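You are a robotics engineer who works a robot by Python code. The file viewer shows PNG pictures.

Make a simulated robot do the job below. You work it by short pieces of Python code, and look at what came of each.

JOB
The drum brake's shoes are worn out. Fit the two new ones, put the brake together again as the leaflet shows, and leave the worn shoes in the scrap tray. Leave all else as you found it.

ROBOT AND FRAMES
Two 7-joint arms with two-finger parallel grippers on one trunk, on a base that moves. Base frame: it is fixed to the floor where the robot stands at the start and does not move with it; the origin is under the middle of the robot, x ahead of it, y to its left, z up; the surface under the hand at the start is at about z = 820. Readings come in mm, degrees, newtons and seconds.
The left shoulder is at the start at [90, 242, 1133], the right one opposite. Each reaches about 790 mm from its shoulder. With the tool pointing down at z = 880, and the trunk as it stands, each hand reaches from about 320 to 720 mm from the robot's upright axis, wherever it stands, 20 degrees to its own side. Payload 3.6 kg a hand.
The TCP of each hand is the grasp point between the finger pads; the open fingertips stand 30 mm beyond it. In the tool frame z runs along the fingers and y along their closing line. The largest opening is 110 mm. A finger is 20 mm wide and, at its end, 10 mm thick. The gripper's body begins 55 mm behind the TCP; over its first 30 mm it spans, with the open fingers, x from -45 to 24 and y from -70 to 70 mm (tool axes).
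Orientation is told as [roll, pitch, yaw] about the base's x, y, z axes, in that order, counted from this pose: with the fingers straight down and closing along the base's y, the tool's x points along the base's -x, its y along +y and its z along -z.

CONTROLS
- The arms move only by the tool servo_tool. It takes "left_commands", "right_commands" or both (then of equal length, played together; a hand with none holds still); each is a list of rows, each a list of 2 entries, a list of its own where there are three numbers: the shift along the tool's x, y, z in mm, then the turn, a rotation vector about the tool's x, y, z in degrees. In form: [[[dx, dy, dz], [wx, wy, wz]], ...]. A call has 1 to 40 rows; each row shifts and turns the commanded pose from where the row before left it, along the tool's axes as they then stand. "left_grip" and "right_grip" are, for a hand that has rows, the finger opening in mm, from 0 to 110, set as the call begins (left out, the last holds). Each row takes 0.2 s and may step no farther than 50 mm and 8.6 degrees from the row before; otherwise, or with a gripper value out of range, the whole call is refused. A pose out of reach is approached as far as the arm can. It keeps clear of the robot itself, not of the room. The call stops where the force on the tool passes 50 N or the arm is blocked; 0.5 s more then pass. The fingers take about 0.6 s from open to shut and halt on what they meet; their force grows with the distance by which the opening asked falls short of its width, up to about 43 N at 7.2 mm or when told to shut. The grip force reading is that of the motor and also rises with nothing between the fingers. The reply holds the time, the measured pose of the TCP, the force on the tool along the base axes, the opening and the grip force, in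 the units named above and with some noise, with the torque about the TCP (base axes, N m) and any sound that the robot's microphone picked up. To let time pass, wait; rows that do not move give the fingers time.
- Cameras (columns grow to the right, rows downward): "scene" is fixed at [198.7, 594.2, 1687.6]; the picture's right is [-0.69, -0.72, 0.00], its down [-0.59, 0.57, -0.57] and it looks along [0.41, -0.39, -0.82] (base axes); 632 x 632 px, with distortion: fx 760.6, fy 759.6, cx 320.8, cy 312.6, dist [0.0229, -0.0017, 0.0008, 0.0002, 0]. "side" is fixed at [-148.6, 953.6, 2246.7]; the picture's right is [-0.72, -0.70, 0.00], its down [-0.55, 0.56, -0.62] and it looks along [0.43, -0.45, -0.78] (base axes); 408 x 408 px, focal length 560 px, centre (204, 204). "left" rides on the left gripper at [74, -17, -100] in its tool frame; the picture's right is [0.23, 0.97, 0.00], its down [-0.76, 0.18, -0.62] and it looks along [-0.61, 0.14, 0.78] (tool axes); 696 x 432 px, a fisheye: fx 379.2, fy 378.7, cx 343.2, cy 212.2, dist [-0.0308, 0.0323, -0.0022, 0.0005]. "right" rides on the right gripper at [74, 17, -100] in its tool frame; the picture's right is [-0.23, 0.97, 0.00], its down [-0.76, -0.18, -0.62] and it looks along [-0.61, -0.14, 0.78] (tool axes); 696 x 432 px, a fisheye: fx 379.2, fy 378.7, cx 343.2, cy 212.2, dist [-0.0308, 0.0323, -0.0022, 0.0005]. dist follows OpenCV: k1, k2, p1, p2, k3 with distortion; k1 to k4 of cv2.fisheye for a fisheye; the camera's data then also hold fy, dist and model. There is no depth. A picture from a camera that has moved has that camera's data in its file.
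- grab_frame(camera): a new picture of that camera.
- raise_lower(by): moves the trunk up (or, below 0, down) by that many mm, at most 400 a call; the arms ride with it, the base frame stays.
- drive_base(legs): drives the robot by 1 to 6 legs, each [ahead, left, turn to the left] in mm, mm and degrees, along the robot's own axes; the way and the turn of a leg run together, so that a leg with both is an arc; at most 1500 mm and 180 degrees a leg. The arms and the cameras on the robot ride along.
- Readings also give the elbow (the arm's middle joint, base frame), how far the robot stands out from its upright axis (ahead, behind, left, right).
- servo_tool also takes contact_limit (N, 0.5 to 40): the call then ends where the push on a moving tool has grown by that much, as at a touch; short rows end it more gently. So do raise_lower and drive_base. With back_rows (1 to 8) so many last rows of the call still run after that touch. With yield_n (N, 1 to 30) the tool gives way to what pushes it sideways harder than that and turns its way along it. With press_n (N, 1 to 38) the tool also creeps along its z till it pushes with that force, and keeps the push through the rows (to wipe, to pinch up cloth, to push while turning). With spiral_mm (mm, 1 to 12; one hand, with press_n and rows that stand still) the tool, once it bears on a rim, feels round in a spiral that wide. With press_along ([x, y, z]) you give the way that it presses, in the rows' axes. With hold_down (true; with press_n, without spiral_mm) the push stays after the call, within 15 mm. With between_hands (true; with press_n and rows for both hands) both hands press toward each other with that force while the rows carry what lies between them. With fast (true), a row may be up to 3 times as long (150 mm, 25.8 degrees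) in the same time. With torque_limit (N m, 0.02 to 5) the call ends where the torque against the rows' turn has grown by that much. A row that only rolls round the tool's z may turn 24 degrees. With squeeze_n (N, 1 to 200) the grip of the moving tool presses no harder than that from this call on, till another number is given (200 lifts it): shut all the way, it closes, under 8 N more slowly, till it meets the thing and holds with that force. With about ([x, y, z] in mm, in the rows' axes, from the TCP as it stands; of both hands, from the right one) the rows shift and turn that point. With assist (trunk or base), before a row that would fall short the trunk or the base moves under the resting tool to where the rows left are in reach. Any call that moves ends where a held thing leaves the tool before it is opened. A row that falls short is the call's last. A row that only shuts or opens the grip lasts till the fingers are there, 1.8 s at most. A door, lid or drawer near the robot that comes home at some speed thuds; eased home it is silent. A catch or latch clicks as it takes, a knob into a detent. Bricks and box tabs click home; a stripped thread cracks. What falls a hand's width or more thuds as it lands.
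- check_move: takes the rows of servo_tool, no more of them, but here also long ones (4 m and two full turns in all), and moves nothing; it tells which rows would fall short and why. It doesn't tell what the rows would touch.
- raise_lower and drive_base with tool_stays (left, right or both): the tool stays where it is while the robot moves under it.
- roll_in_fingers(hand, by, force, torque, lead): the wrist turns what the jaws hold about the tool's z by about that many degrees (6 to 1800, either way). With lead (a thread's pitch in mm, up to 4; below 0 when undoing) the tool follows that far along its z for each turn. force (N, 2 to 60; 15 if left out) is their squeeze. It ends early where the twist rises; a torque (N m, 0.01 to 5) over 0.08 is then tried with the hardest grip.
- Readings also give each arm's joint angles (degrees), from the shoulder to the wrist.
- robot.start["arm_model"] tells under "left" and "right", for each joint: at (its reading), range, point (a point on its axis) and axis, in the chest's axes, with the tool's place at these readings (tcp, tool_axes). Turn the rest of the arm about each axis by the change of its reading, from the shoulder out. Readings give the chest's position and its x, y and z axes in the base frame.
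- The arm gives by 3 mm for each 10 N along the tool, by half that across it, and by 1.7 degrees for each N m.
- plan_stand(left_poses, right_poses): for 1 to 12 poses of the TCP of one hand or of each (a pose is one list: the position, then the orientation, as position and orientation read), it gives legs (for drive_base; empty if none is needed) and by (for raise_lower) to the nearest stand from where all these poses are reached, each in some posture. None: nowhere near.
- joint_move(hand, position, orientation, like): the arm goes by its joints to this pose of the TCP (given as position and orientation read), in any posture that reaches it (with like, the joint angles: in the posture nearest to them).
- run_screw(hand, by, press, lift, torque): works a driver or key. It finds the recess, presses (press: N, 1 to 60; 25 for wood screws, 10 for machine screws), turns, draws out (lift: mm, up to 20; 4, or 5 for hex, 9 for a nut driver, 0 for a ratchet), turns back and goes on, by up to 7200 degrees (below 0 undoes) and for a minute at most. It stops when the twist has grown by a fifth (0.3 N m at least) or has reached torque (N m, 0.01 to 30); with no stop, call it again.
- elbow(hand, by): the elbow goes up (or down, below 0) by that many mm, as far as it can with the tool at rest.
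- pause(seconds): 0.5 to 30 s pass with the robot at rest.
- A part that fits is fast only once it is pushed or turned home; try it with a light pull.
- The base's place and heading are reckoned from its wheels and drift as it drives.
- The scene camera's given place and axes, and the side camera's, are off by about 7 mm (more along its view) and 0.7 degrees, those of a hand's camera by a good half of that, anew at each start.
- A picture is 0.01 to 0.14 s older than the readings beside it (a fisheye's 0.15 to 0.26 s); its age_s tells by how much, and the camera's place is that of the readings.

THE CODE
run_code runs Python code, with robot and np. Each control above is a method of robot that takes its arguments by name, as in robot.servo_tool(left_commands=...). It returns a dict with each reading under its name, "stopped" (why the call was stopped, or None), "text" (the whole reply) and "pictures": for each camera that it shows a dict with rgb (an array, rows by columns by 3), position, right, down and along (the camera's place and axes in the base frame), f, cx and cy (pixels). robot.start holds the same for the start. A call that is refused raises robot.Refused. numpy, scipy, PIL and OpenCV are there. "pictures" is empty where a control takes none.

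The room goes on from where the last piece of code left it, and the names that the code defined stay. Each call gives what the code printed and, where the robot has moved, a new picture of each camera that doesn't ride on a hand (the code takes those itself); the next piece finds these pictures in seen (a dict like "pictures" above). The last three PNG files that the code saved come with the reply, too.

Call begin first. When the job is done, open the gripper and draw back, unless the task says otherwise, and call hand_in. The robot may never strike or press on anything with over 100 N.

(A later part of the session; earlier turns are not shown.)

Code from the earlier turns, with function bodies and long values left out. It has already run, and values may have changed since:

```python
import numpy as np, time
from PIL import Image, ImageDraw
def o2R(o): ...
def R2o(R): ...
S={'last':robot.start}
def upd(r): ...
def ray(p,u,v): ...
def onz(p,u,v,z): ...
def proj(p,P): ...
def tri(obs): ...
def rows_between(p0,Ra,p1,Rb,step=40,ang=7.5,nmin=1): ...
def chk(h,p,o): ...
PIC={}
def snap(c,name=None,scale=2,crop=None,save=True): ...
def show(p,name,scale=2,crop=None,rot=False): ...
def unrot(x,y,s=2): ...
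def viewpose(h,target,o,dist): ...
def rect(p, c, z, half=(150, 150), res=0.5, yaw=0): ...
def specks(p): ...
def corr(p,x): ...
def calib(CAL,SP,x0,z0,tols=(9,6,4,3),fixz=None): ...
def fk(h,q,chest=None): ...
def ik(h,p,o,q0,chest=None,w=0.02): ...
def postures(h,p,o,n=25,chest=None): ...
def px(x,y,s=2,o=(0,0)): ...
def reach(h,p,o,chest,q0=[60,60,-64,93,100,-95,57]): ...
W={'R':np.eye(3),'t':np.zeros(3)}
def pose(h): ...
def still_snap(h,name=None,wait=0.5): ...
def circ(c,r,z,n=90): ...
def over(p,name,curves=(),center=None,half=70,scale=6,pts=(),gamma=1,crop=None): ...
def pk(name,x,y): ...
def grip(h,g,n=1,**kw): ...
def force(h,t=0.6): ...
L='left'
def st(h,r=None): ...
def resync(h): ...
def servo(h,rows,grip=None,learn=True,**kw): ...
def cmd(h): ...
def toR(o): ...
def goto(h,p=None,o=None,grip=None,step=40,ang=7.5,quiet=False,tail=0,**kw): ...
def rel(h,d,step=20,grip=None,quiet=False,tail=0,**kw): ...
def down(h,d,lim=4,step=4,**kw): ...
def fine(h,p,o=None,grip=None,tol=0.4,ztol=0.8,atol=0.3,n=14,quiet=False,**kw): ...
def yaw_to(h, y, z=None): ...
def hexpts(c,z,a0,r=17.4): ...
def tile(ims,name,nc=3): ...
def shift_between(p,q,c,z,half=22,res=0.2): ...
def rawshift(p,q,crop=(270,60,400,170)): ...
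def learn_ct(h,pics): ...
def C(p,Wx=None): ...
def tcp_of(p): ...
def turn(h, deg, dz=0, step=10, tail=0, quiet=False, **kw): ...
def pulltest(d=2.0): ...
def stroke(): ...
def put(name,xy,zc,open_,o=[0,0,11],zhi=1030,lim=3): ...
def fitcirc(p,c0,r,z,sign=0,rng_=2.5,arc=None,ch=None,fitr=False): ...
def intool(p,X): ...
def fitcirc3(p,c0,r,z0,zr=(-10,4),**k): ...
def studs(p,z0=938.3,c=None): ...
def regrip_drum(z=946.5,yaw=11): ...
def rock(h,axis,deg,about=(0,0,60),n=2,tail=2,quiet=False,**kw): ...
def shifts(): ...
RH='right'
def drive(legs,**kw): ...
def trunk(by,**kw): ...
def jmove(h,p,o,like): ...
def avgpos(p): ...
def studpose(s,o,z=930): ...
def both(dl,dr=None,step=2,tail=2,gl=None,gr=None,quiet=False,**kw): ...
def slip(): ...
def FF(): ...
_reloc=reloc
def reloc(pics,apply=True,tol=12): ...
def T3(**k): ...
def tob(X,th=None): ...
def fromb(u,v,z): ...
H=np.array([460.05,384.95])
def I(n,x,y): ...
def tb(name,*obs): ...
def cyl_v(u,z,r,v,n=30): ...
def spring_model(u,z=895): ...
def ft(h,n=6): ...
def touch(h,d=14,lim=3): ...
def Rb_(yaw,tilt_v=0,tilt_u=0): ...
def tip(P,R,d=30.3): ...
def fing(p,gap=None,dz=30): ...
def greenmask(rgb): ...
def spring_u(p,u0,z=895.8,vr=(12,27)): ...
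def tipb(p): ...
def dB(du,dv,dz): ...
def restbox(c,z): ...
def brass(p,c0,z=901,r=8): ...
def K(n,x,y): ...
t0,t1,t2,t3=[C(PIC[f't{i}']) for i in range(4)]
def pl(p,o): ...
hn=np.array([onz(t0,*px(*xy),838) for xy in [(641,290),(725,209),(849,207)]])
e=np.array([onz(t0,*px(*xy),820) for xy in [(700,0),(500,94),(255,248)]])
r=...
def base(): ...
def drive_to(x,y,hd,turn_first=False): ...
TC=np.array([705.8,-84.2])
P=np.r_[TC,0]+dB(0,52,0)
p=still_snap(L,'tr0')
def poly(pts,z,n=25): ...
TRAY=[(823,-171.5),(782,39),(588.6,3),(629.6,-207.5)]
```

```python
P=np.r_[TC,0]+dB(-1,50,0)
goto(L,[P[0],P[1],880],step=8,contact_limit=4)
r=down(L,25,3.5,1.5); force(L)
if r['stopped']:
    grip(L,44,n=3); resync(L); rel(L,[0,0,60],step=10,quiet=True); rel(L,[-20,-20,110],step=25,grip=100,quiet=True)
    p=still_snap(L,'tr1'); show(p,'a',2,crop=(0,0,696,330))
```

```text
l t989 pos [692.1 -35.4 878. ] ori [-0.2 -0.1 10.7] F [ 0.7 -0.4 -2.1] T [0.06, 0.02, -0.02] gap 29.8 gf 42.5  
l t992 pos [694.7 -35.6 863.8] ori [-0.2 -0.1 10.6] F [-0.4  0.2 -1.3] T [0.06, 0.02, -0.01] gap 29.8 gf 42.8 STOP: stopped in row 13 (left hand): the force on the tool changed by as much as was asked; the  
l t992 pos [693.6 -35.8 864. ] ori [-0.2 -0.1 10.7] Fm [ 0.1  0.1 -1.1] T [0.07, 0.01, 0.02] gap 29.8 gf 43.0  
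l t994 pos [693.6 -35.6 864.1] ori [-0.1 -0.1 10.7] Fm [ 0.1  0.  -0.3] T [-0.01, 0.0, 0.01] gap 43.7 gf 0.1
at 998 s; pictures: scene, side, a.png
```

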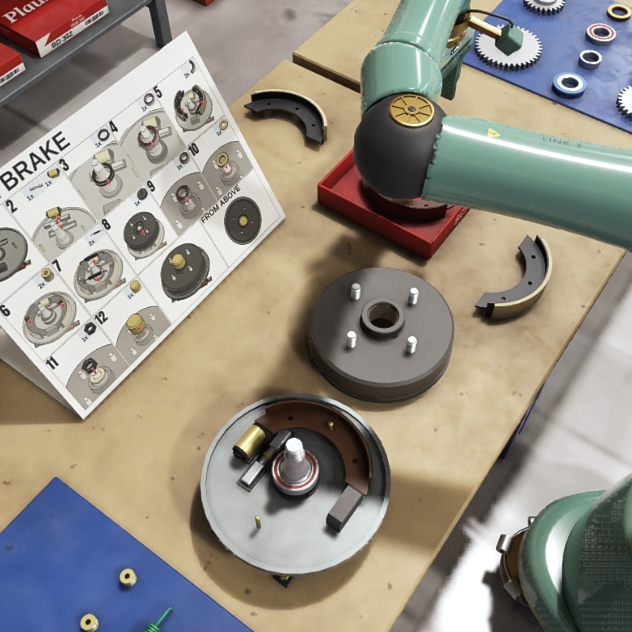

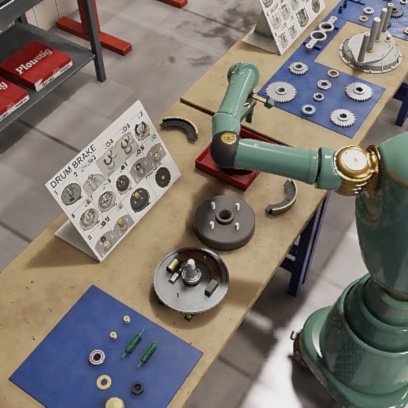

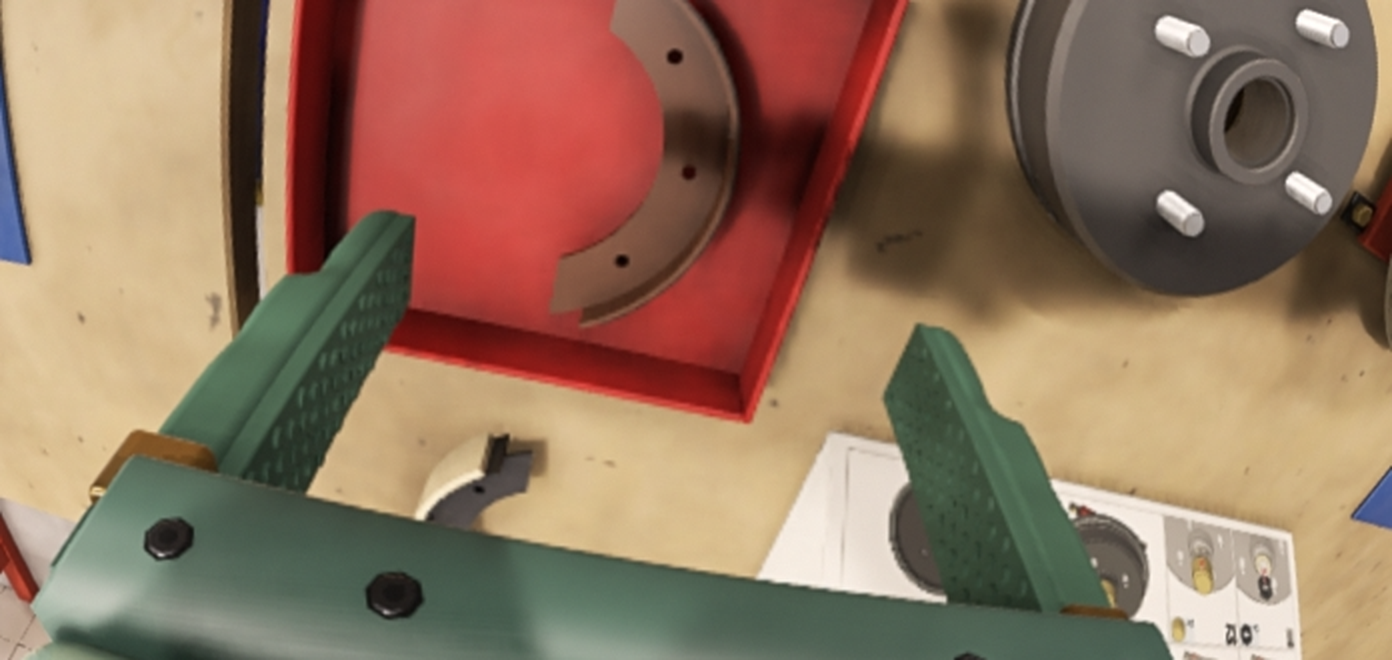

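```python
goto(L,[520,-120,1060],[0,0,-40],quiet=True)
drive_to(30,-110,-5)
goto(L,[457,-50,1020],[0,0,-79.5],grip=100); pa=still_snap(L,'ns0'); print(S['last']['left_joint angles'])
goto(L,[470,-85,980],[0,10,-79.5]); pb=still_snap(L,'ns1')
show(pa,'a',3,crop=(130,0,560,280)); show(pb,'b',3,crop=(130,0,560,280))
```

```text
base [  40.82 -118.02  -41.26]
drive None [32.6, -106.2, -3.9] [484.0, 302.0, 602.0, 562.0]
base [  29.99 -106.65   -4.26]
l t1004 pos [ 456.4  -51.3 1018.1] ori [ -0.    0.2 -79.5] F [ 0.   1.  -0.3] T [-0.01, 0.02, 0.01] gap 99.2 gf 0.1  
[95.9, 29.2, -87.5, 111.4, 126.2, -112.5, 43.7]
l t1006 pos [470.4 -83.4 980. ] ori [ -0.1   9.9 -79.5] F [-0.6 -0.4 -0.4] T [0.01, 0.0, -0.05] gap 99.2 gf 0.1
at 1006 s; pictures: scene, side, a.png, b.png
```

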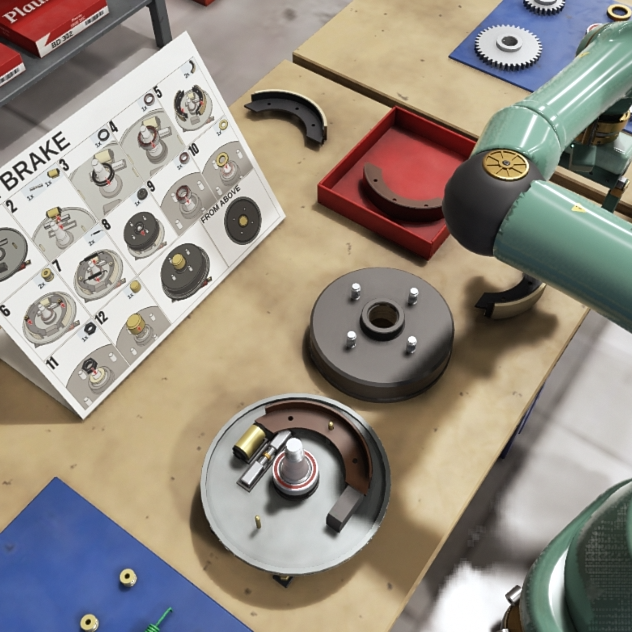

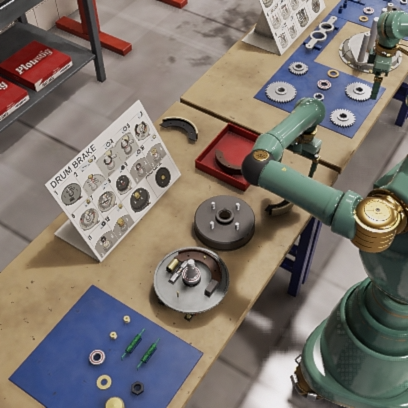

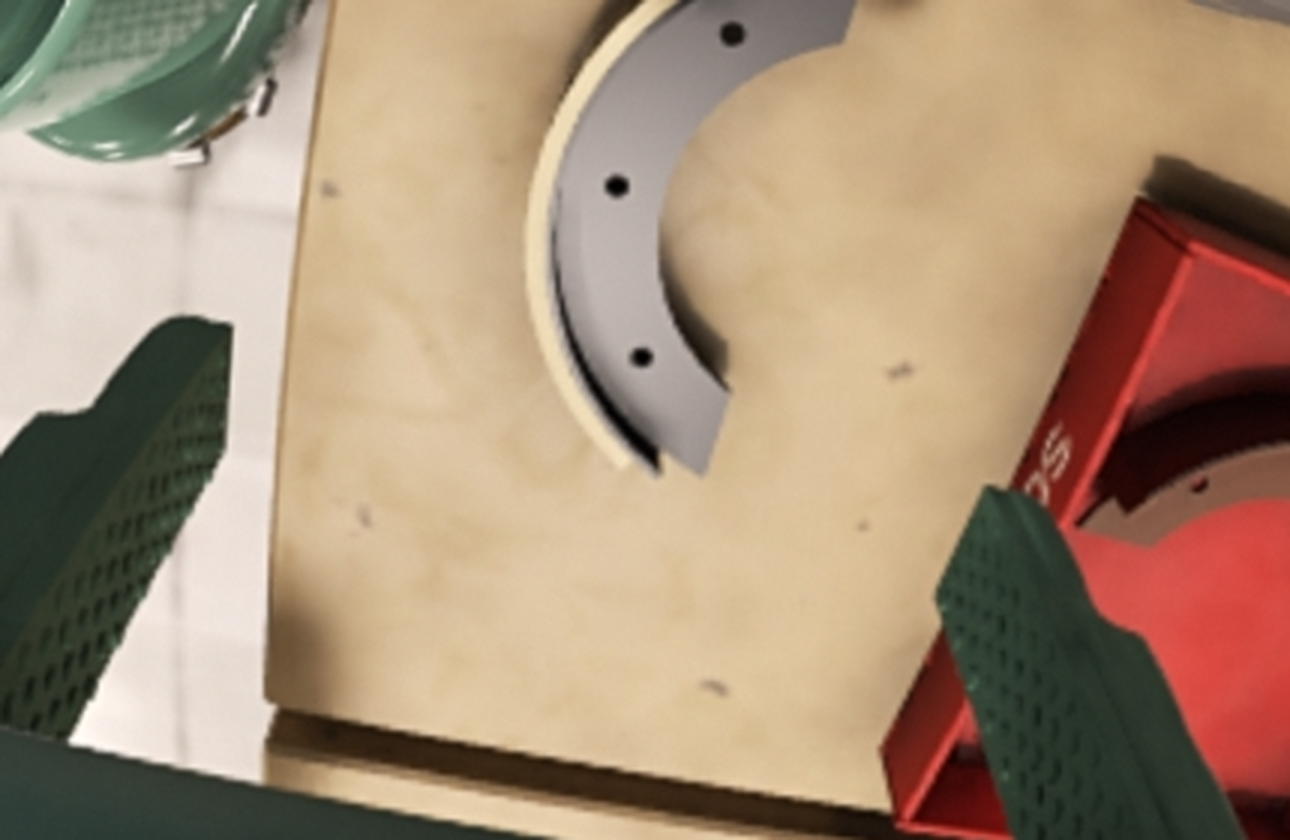

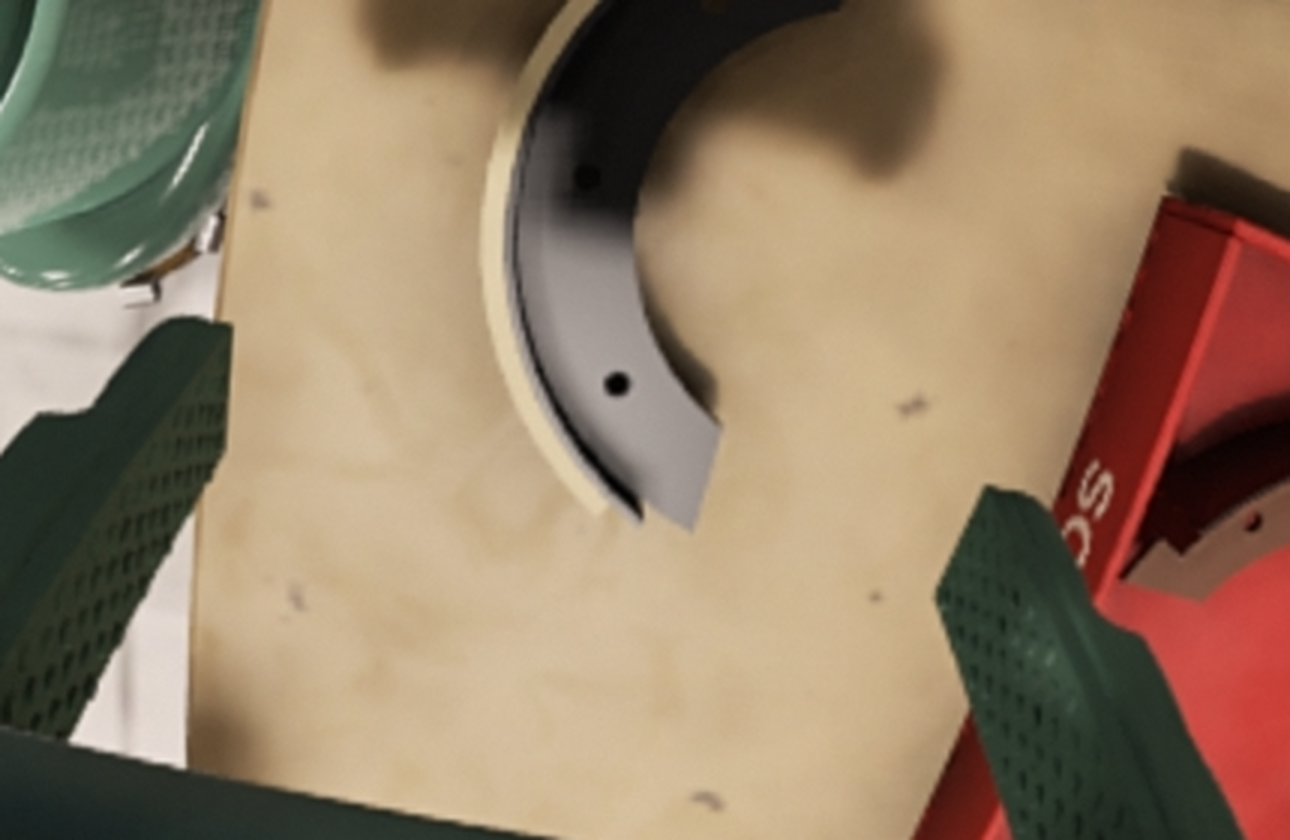

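```python
hs=np.array([onz(*I('ns0',*xy),837.5) for xy in [(732,34),(616,186),(641,357)]]); print(hs,np.linalg.norm(hs[0]-hs[2]))
print(onz(*I('ns1',587,177),837.5),onz(*I('ns1',617,384),837.5))
ch=hs[2]-hs[0]; yw=np.degrees(np.arctan2(ch[1],ch[0])); mid=(hs[0]+hs[2])/2; out=(hs[1]-mid); print(yw,np.linalg.norm(out)); out/=np.linalg.norm(out)
G=hs[1]+3.3*out+[0,0.5,0]
goto(L,[G[0],G[1],900],[0,0,yw],grip=50,step=15); p=still_snap(L,'ns2')
over(p,'a',[fing(p)],pts=hs,crop=(200,0,480,260),scale=4,gamma=0.7)
```

```text
[[465.52  -7.12 837.5 ]
 [456.77 -55.01 837.5 ]
 [482.54 -96.12 837.5 ]] 90.607460150187
[455.97 -54.63 837.5 ] [481.57 -96.   837.5 ]
-79.17426611445487 17.593714899135232
l t1008 pos [455.6 -54.3 900.7] ori [ -0.    0.1 -79.4] F [ 0.5 -1.  -0.1] T [-0.01, -0.03, 0.01] gap 49.9 gf 0.1
at 1008 s; pictures: scene, side, a.png
```

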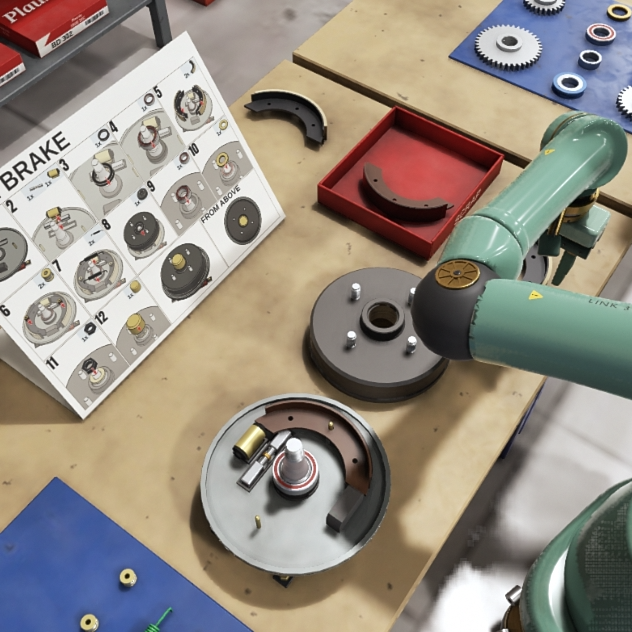

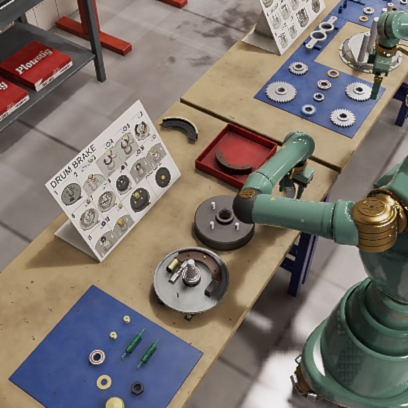

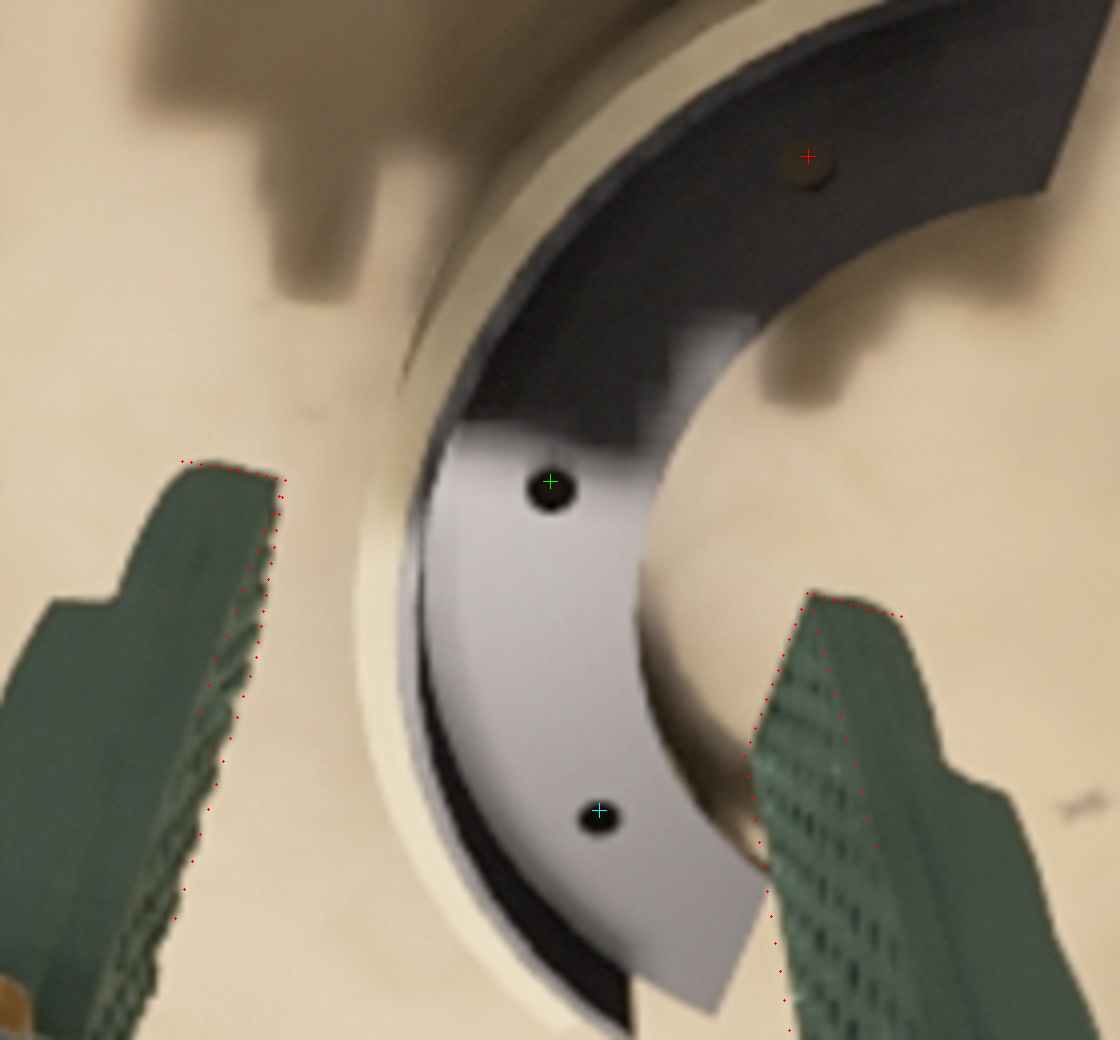

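```python
import inspect
p=still_snap(L,'ns3'); show(p,'a.png')
```

```text
at 1009 s; pictures: scene, side, a.png.png
```

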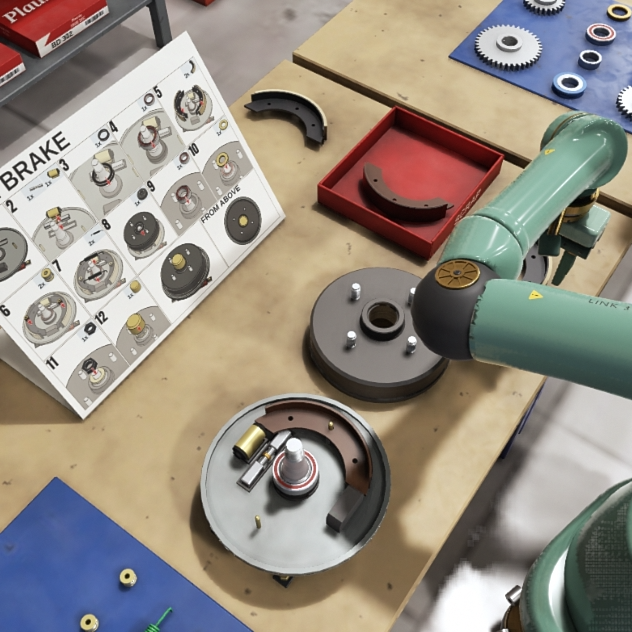

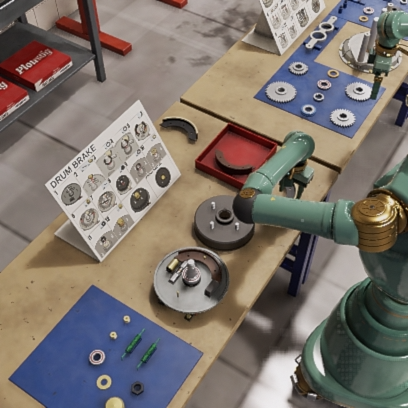

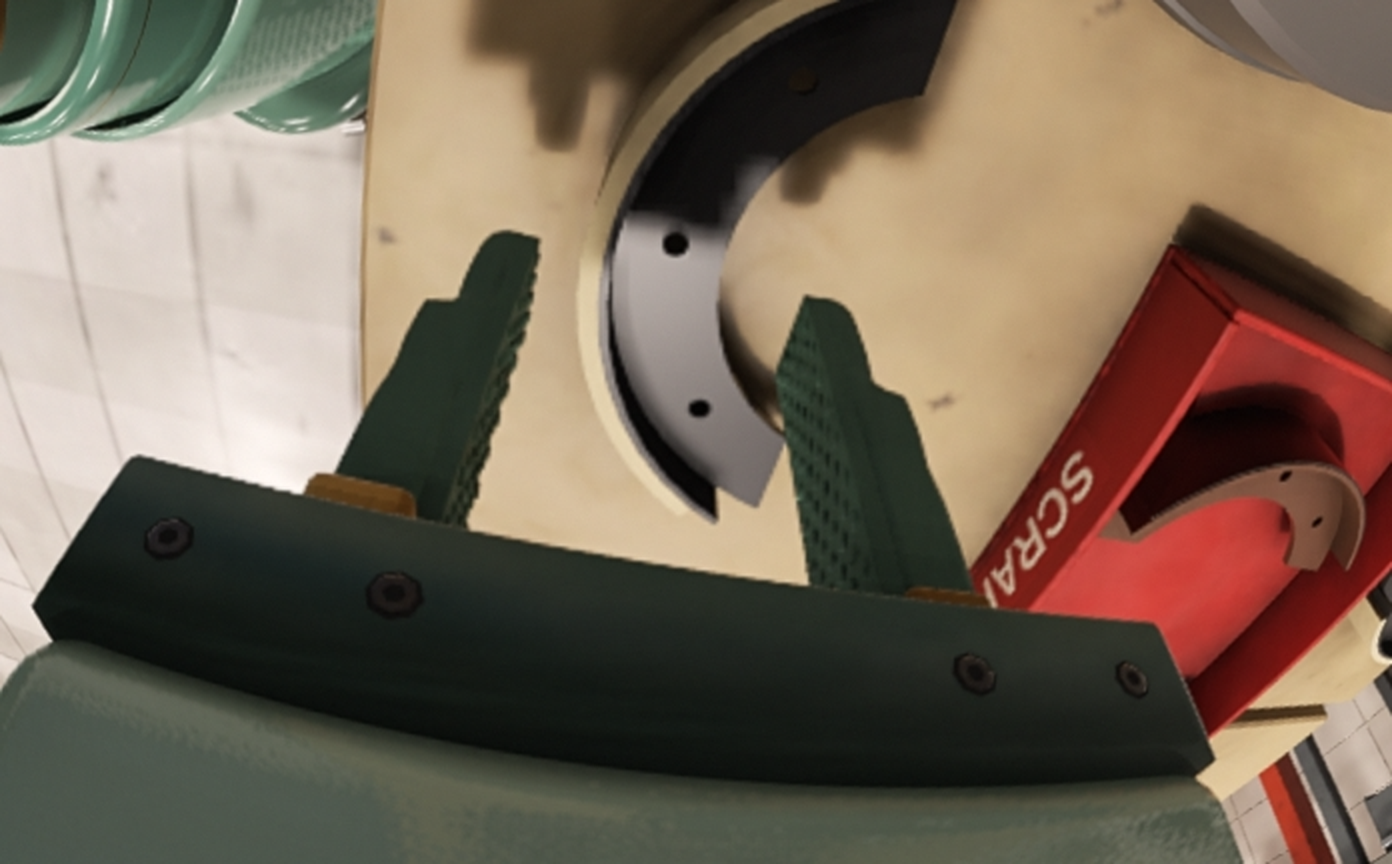

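```python
def holefit(p,c0,z,r=2.75,rng_=2.0):
    c,s=fitcirc(p,c0[:2],r,z,sign=1,rng_=rng_); return np.array([*c,z]),s
for h_ in hs: print(holefit(p,h_,837.5))
print(tcp_of(p), R2o(p['R']))
```

```text
(array([466.73,  -8.15, 837.5 ]), np.float64(0.9616202659974983))
(array([457.19, -55.99, 837.5 ]), np.float64(7.349991796659429))
(array([482.88, -97.13, 837.5 ]), np.float64(6.846410229454082))
[454.91 -55.81 901.69] [ -0.     0.1  -79.36]
at 1009 s; pictures: none, as the robot has not moved
```

```python
rel(L,[-1.0,-0.3,-20],learn=False,quiet=True)
r=down(L,21,4,4,learn=False)
p=still_snap(L,'ns4'); print(tcp_of(p)); show(p,'a')
```

```text
l t1011 pos [453.  -55.8 858.6] ori [ -0.1   0.1 -79.4] F [-0.4  0.1 -0.3] T [0.03, -0.01, 0.0] gap 49.9 gf 0.0  
[452.56 -55.5  859.09]
at 1012 s; pictures: scene, side, a.png
```

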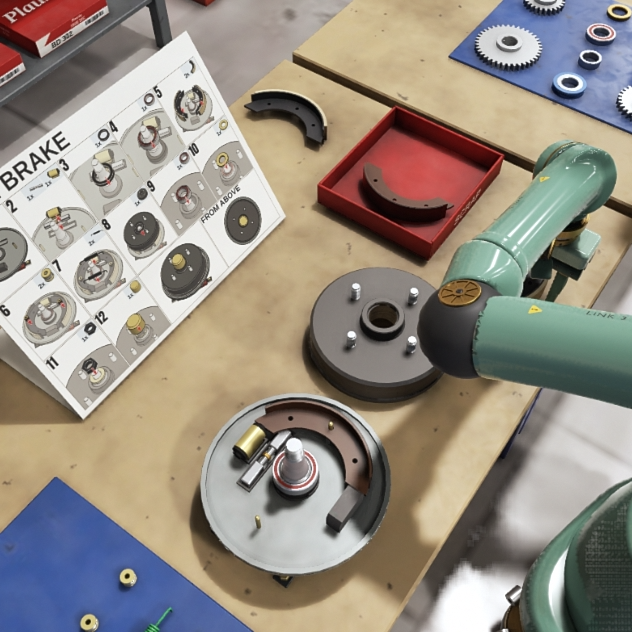

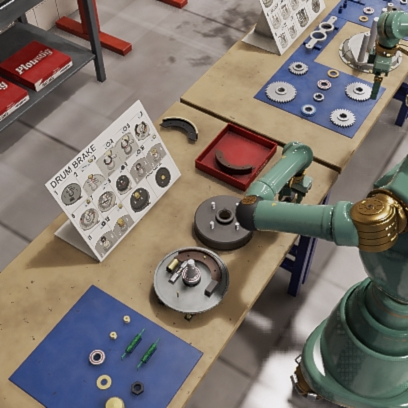

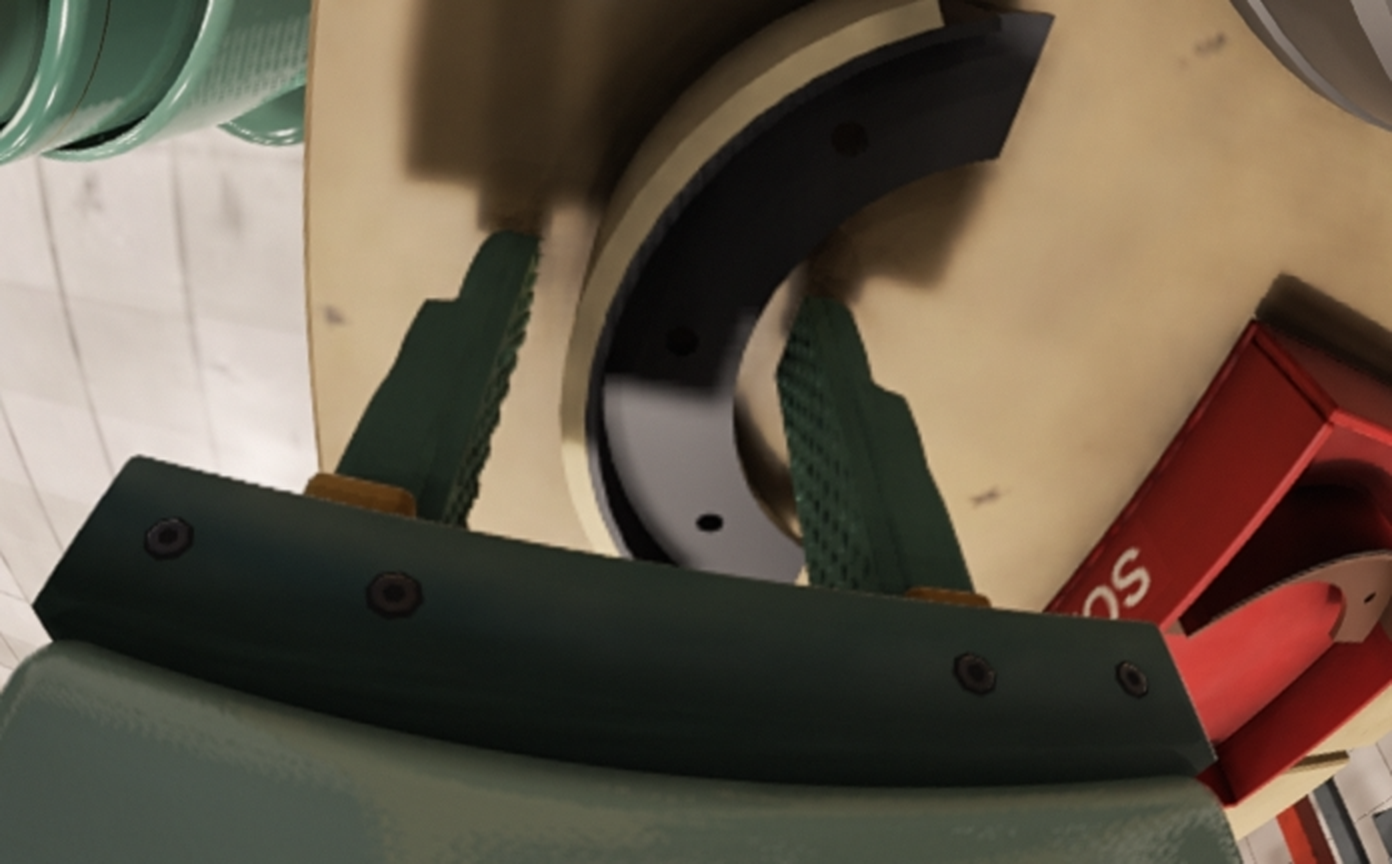

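```python
rel(L,[0,0,1.5],learn=False,quiet=True)
grip(L,38,n=2); grip(L,0,n=5,squeeze_n=200)
p=still_snap(L,'ns5'); print(tcp_of(p))
r=rel(L,[0,0,25],step=5,learn=False); force(L)
p=still_snap(L,'ns6'); print(tcp_of(p)); 
Image.fromarray((255*(p['rgb']/255.)**0.55).astype(np.uint8)).resize((1392,864),Image.LANCZOS).save('a.png')
```

```text
l t1013 pos [452.9 -56.2 860.1] ori [ -0.    0.1 -79.4] Fm [-0.2 -0.  -0. ] T [-0.03, 0.03, -0.03] gap 38.0 gf 0.0  
l t1014 pos [453.4 -55.6 860.8] ori [ -0.    0.1 -79.4] Fm [ 0.7 -1.1  0.6] T [0.04, -0.02, -0.02] gap 33.1 gf 42.6  
[452.71 -55.55 861.24]
l t1016 pos [454.1 -57.  885.3] ori [ -0.1   0.1 -79.3] F [-0.1 -0.2 -2.6] T [-0.02, -0.05, -0.01] gap 33.1 gf 43.0  
l t1017 pos [453.9 -57.  884.9] ori [ -0.1   0.1 -79.4] Fm [ 0.2  0.1 -2.4] T [-0.03, 0.04, 0.0] gap 33.1 gf 43.2  
[453.97 -56.72 885.42]
at 1017 s; pictures: scene, side, a.png
```

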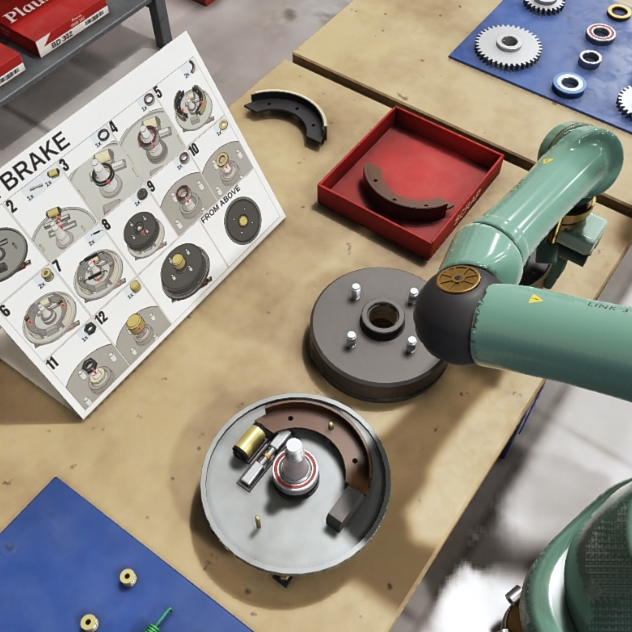

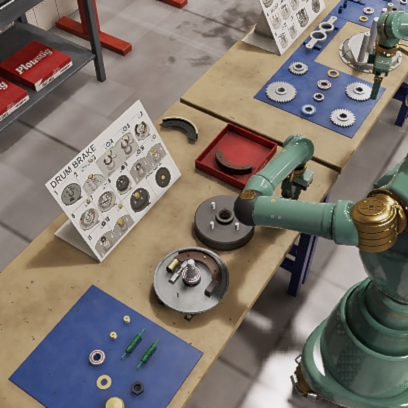

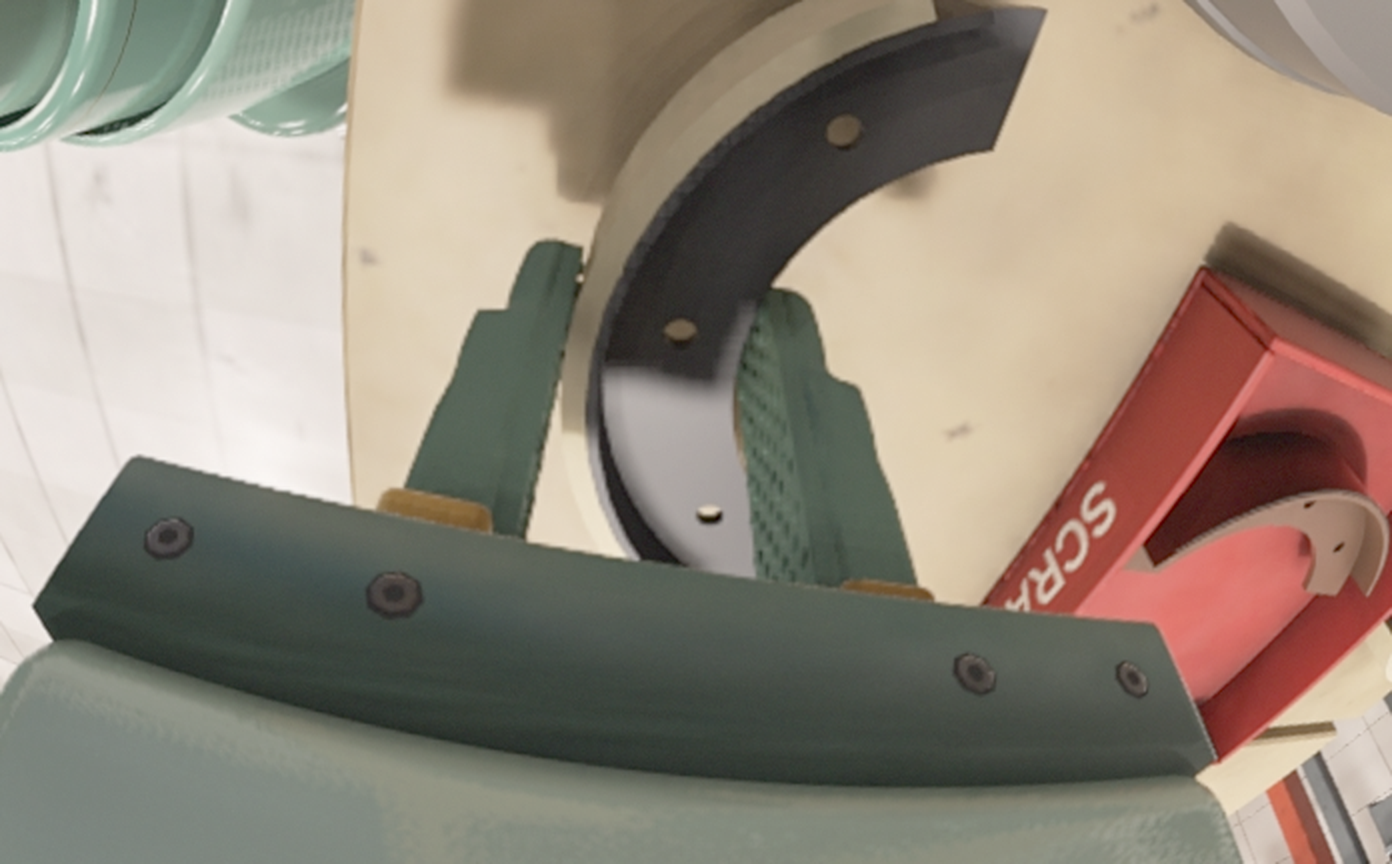

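```python
def inhand(p,pix,dz):
    q=C(p); T=tcp_of(p); R=p['R']; out=[]
    for u,v in pix:
        o,d=ray(q,u,v); ol=R.T@(o-T); dl=R.T@d; out.append(ol+dl*(dz-ol[2])/dl[2])
    return np.array(out)
p=PIC['ns6']; T=tcp_of(p)
hl=inhand(p,[(843/2-.25,130/2-.25),(680/2-.25,330/2-.25),(709/2-.25,514/2-.25)],23.5); print(hl)
HL=[]
for h_ in hl:
    w=T+p['R']@h_; c,s=fitcirc(p,w[:2],2.75,w[2],sign=0,rng_=1.2); l=p['R'].T@(np.array([*c,w[2]])-T); HL.append(l); print(l,s)
HL=np.array(HL); print(np.linalg.norm(HL[0]-HL[2]),np.linalg.norm(HL[0]-HL[1]),np.linalg.norm(HL[1]-HL[2]), np.degrees(np.arctan2(*(HL[2]-HL[0])[[1,0]])))
ims=[over(p,None,[circ((T+p['R']@l)[:2],2.75,(T+p['R']@l)[2],24)],center=T+p['R']@l,half=16,scale=12,gamma=0.6) for l in HL]
tile(ims,'a')
print(S['last']['left_joint angles'])
```

```text
[[ 45.2   20.08  23.5 ]
 [ -0.03   3.31  23.5 ]
 [-45.86  21.36  23.5 ]]
[45.22 20.02 23.5 ] 3.69054711400977
[ 0.22  3.26 23.5 ] 3.4745300734421933
[-46.27  21.84  23.5 ] 5.4303945169549275
91.50760900350355 48.02528961308813 50.05959639856384 178.8615104416772
[77.6, 27.1, -90.3, 105.6, 103.1, -103.8, 36.5]
at 1017 s; pictures: a.png
```

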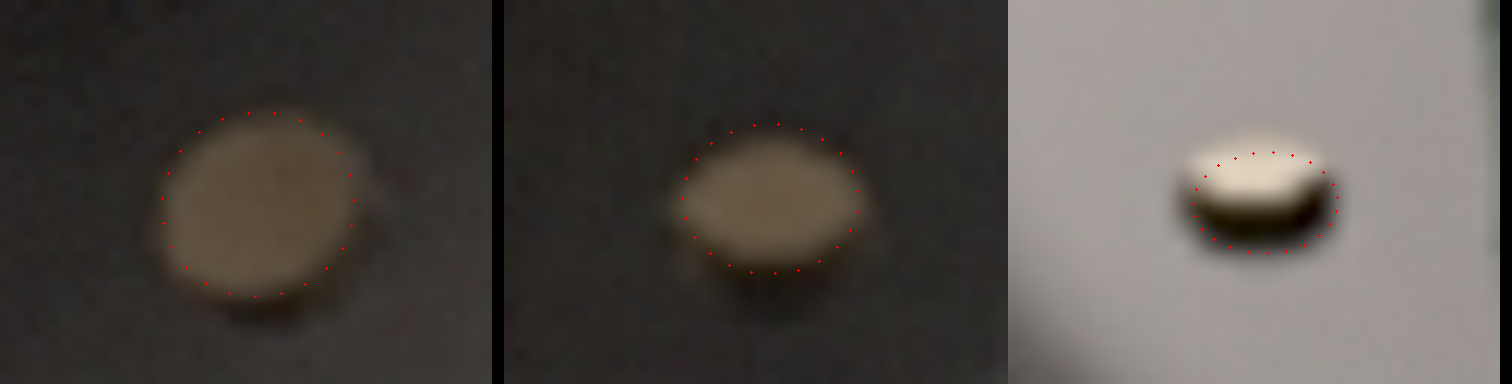

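```python
HLn=np.array([[44.9,20.15,24],[-0.6,3.25,24],[-46.1,21.5,24]])
p0=cmd(L)[0]; goto(L,[p0[0],p0[1],1060],step=25)
r=drive_to(-28,150,0,turn_first=True)
st(L); st(RH)
chk(L,fromb(0,115,1040),[0,0,-169.8])
```

```text
l t1019 pos [ 453.3  -54.9 1060. ] ori [ -0.1   0.1 -79.3] F [-0.3 -0.4 -1.7] T [0.0, 0.01, 0.02] gap 33.1 gf 42.6  
base [  29.99 -106.65   -4.26]
drive None [-27.7, 150.6, 0.7] [484.0, 303.0, 423.0, 563.0]
base [-28.68 150.52   0.34]
l t1022 pos [ 391.   237.1 1060.9] ori [ -0.1   0.1 -74.8] F [ 0.2 -0.  -2.6] T [-0.02, 0.01, -0.03] gap 33.1 gf 43.1  
r t1022 pos [ 403.1 -128.2 1129.6] ori [-0.2  0.1 30.9] F [0.5 0.4 0.7] T [0.01, -0.01, -0.01] gap 109.9 gf 0.0  
every row is in reach
at 1022 s; pictures: scene, side
```

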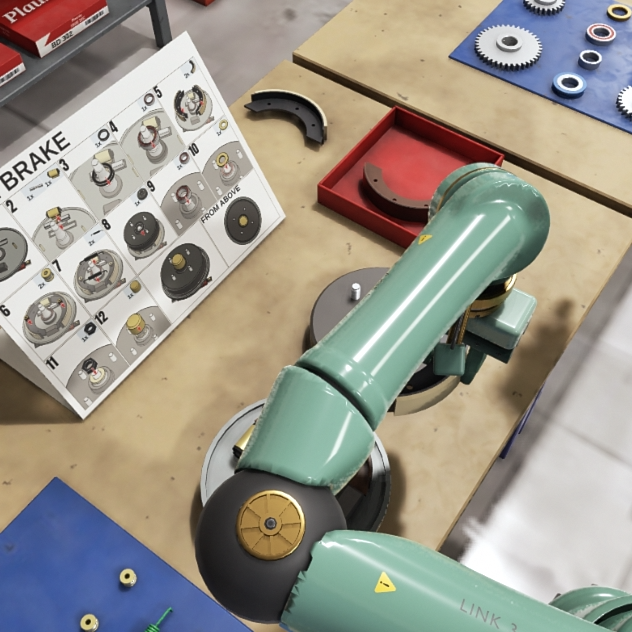

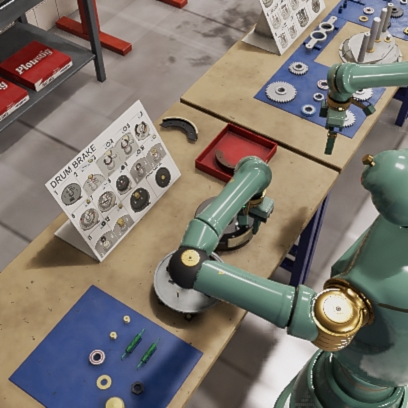

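```python
goto(L,fromb(0,125,1040),[0,0,-169.8],step=25,ang=6)
p1=still_snap(L,'f0'); print(S['last']['left_joint angles'])
goto(L,fromb(0,125,985),step=25)
p2=still_snap(L,'f1')
show(p1,'a'); show(p2,'b')
```

```text
l t1026 pos [ 436.5  507.3 1039.4] ori [   0.     0.  -170.1] F [-0.2 -0.1 -2.7] T [0.01, -0.01, -0.01] gap 33.1 gf 43.2  
[72.7, 60.3, -53.1, 103.7, 133.2, -136.9, -80.4]
l t1027 pos [434.9 510.7 985.5] ori [  -0.1   -0.2 -169.9] F [ 0.3 -1.1 -2.4] T [0.0, -0.02, 0.03] gap 33.1 gf 43.5
at 1028 s; pictures: scene, side, a.png, b.png
```

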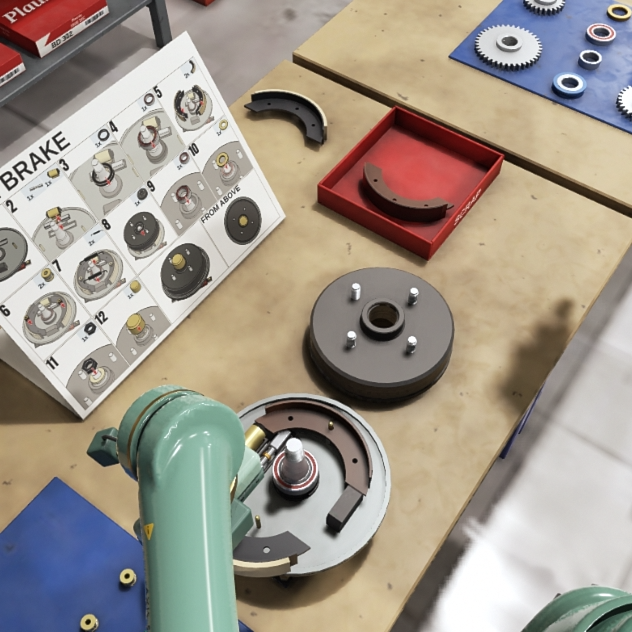

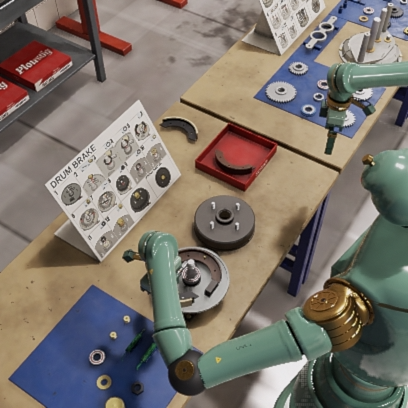

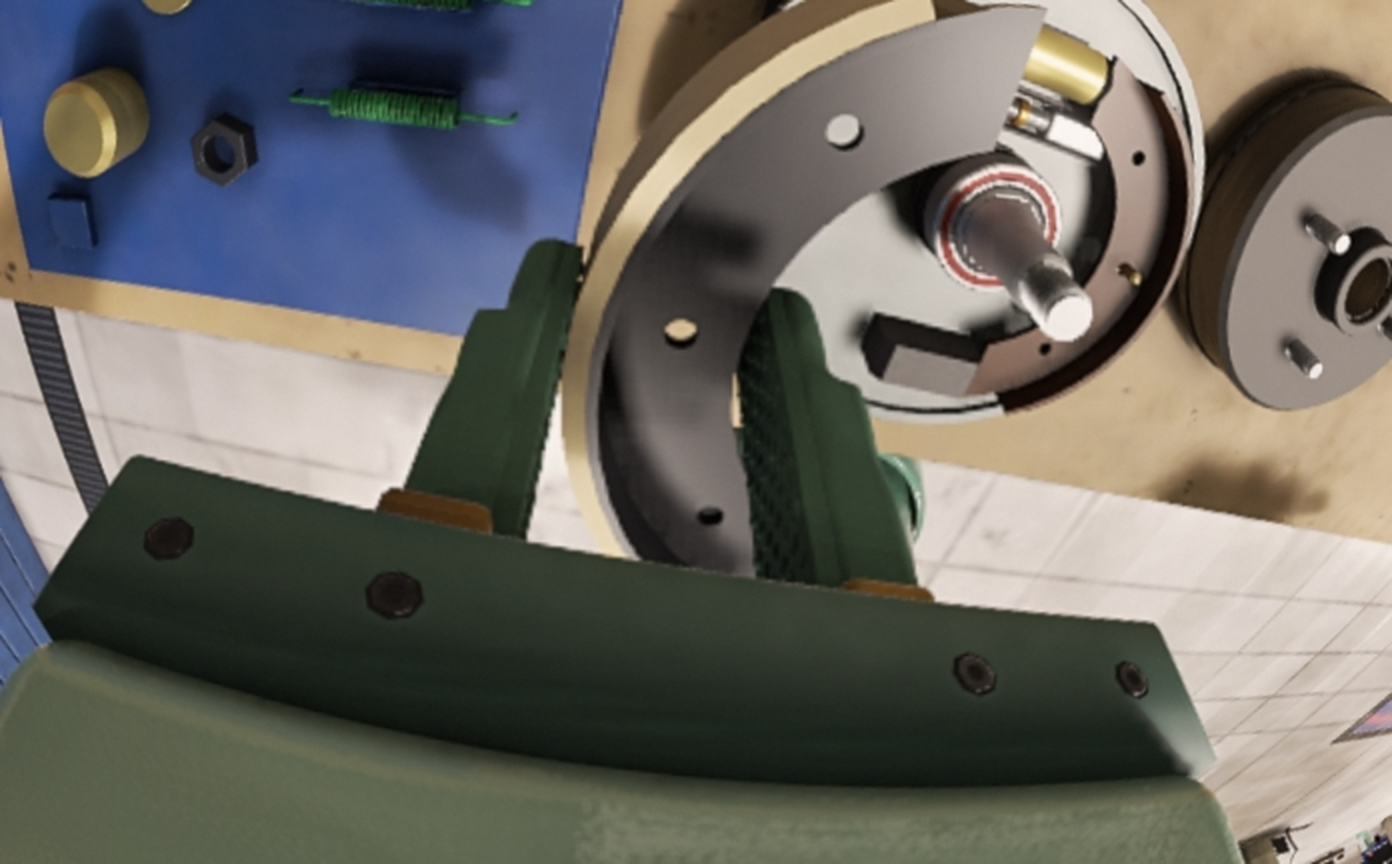

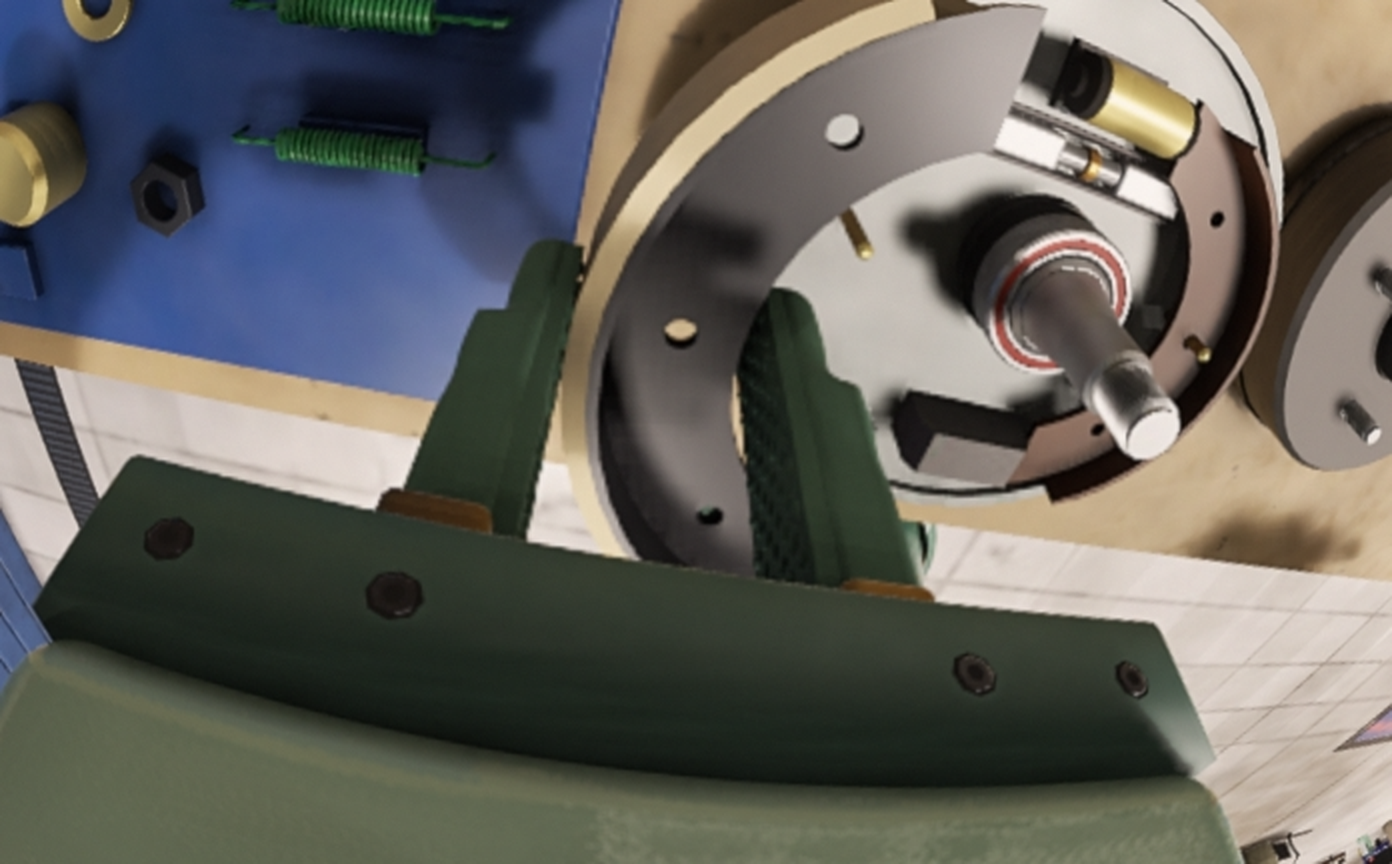

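```python
def bmodel():
    return [circ(H,24.5,898,60),circ(H,8,959,30),np.array([fromb(0,s*68.4,z) for s in(-1,1) for z in np.arange(866,897.1,3)]),
            np.vstack([circ(fromb(s*46,-51.2,0)[:2],3,887,12) for s in(-1,1)]),
            np.array([fromb(u,v,896) for u in(-58.5,-77) for v in np.arange(-24,24.1,4)])]
for i,n in enumerate(['f1']):
    over(PIC[n],'a',bmodel(),crop=(400,0,660,270),scale=5)
print(H)
try: _reloc([p1,p2],apply=False)
except Exception as e: print(e)
for n in ['o1','o2']:
    if n in PIC: print(n,tob(tcp_of(PIC[n])),R2o(PIC[n]['R']))
over(PIC['o1'],'b',bmodel(),crop=(130,0,560,300),scale=3)
```

```text
[460.05 384.95]
reloc [-11.31   1.    -2.  ] at [360.12 537.13] n 1 of 9 rms 0.0
o1 [ -1.09  70.15 910.6 ] [ 0.3   0.   10.84]
o2 [ -0.73  70.04 936.43] [ 0.2   0.   10.84]
at 1028 s; pictures: a.png, b.png
```

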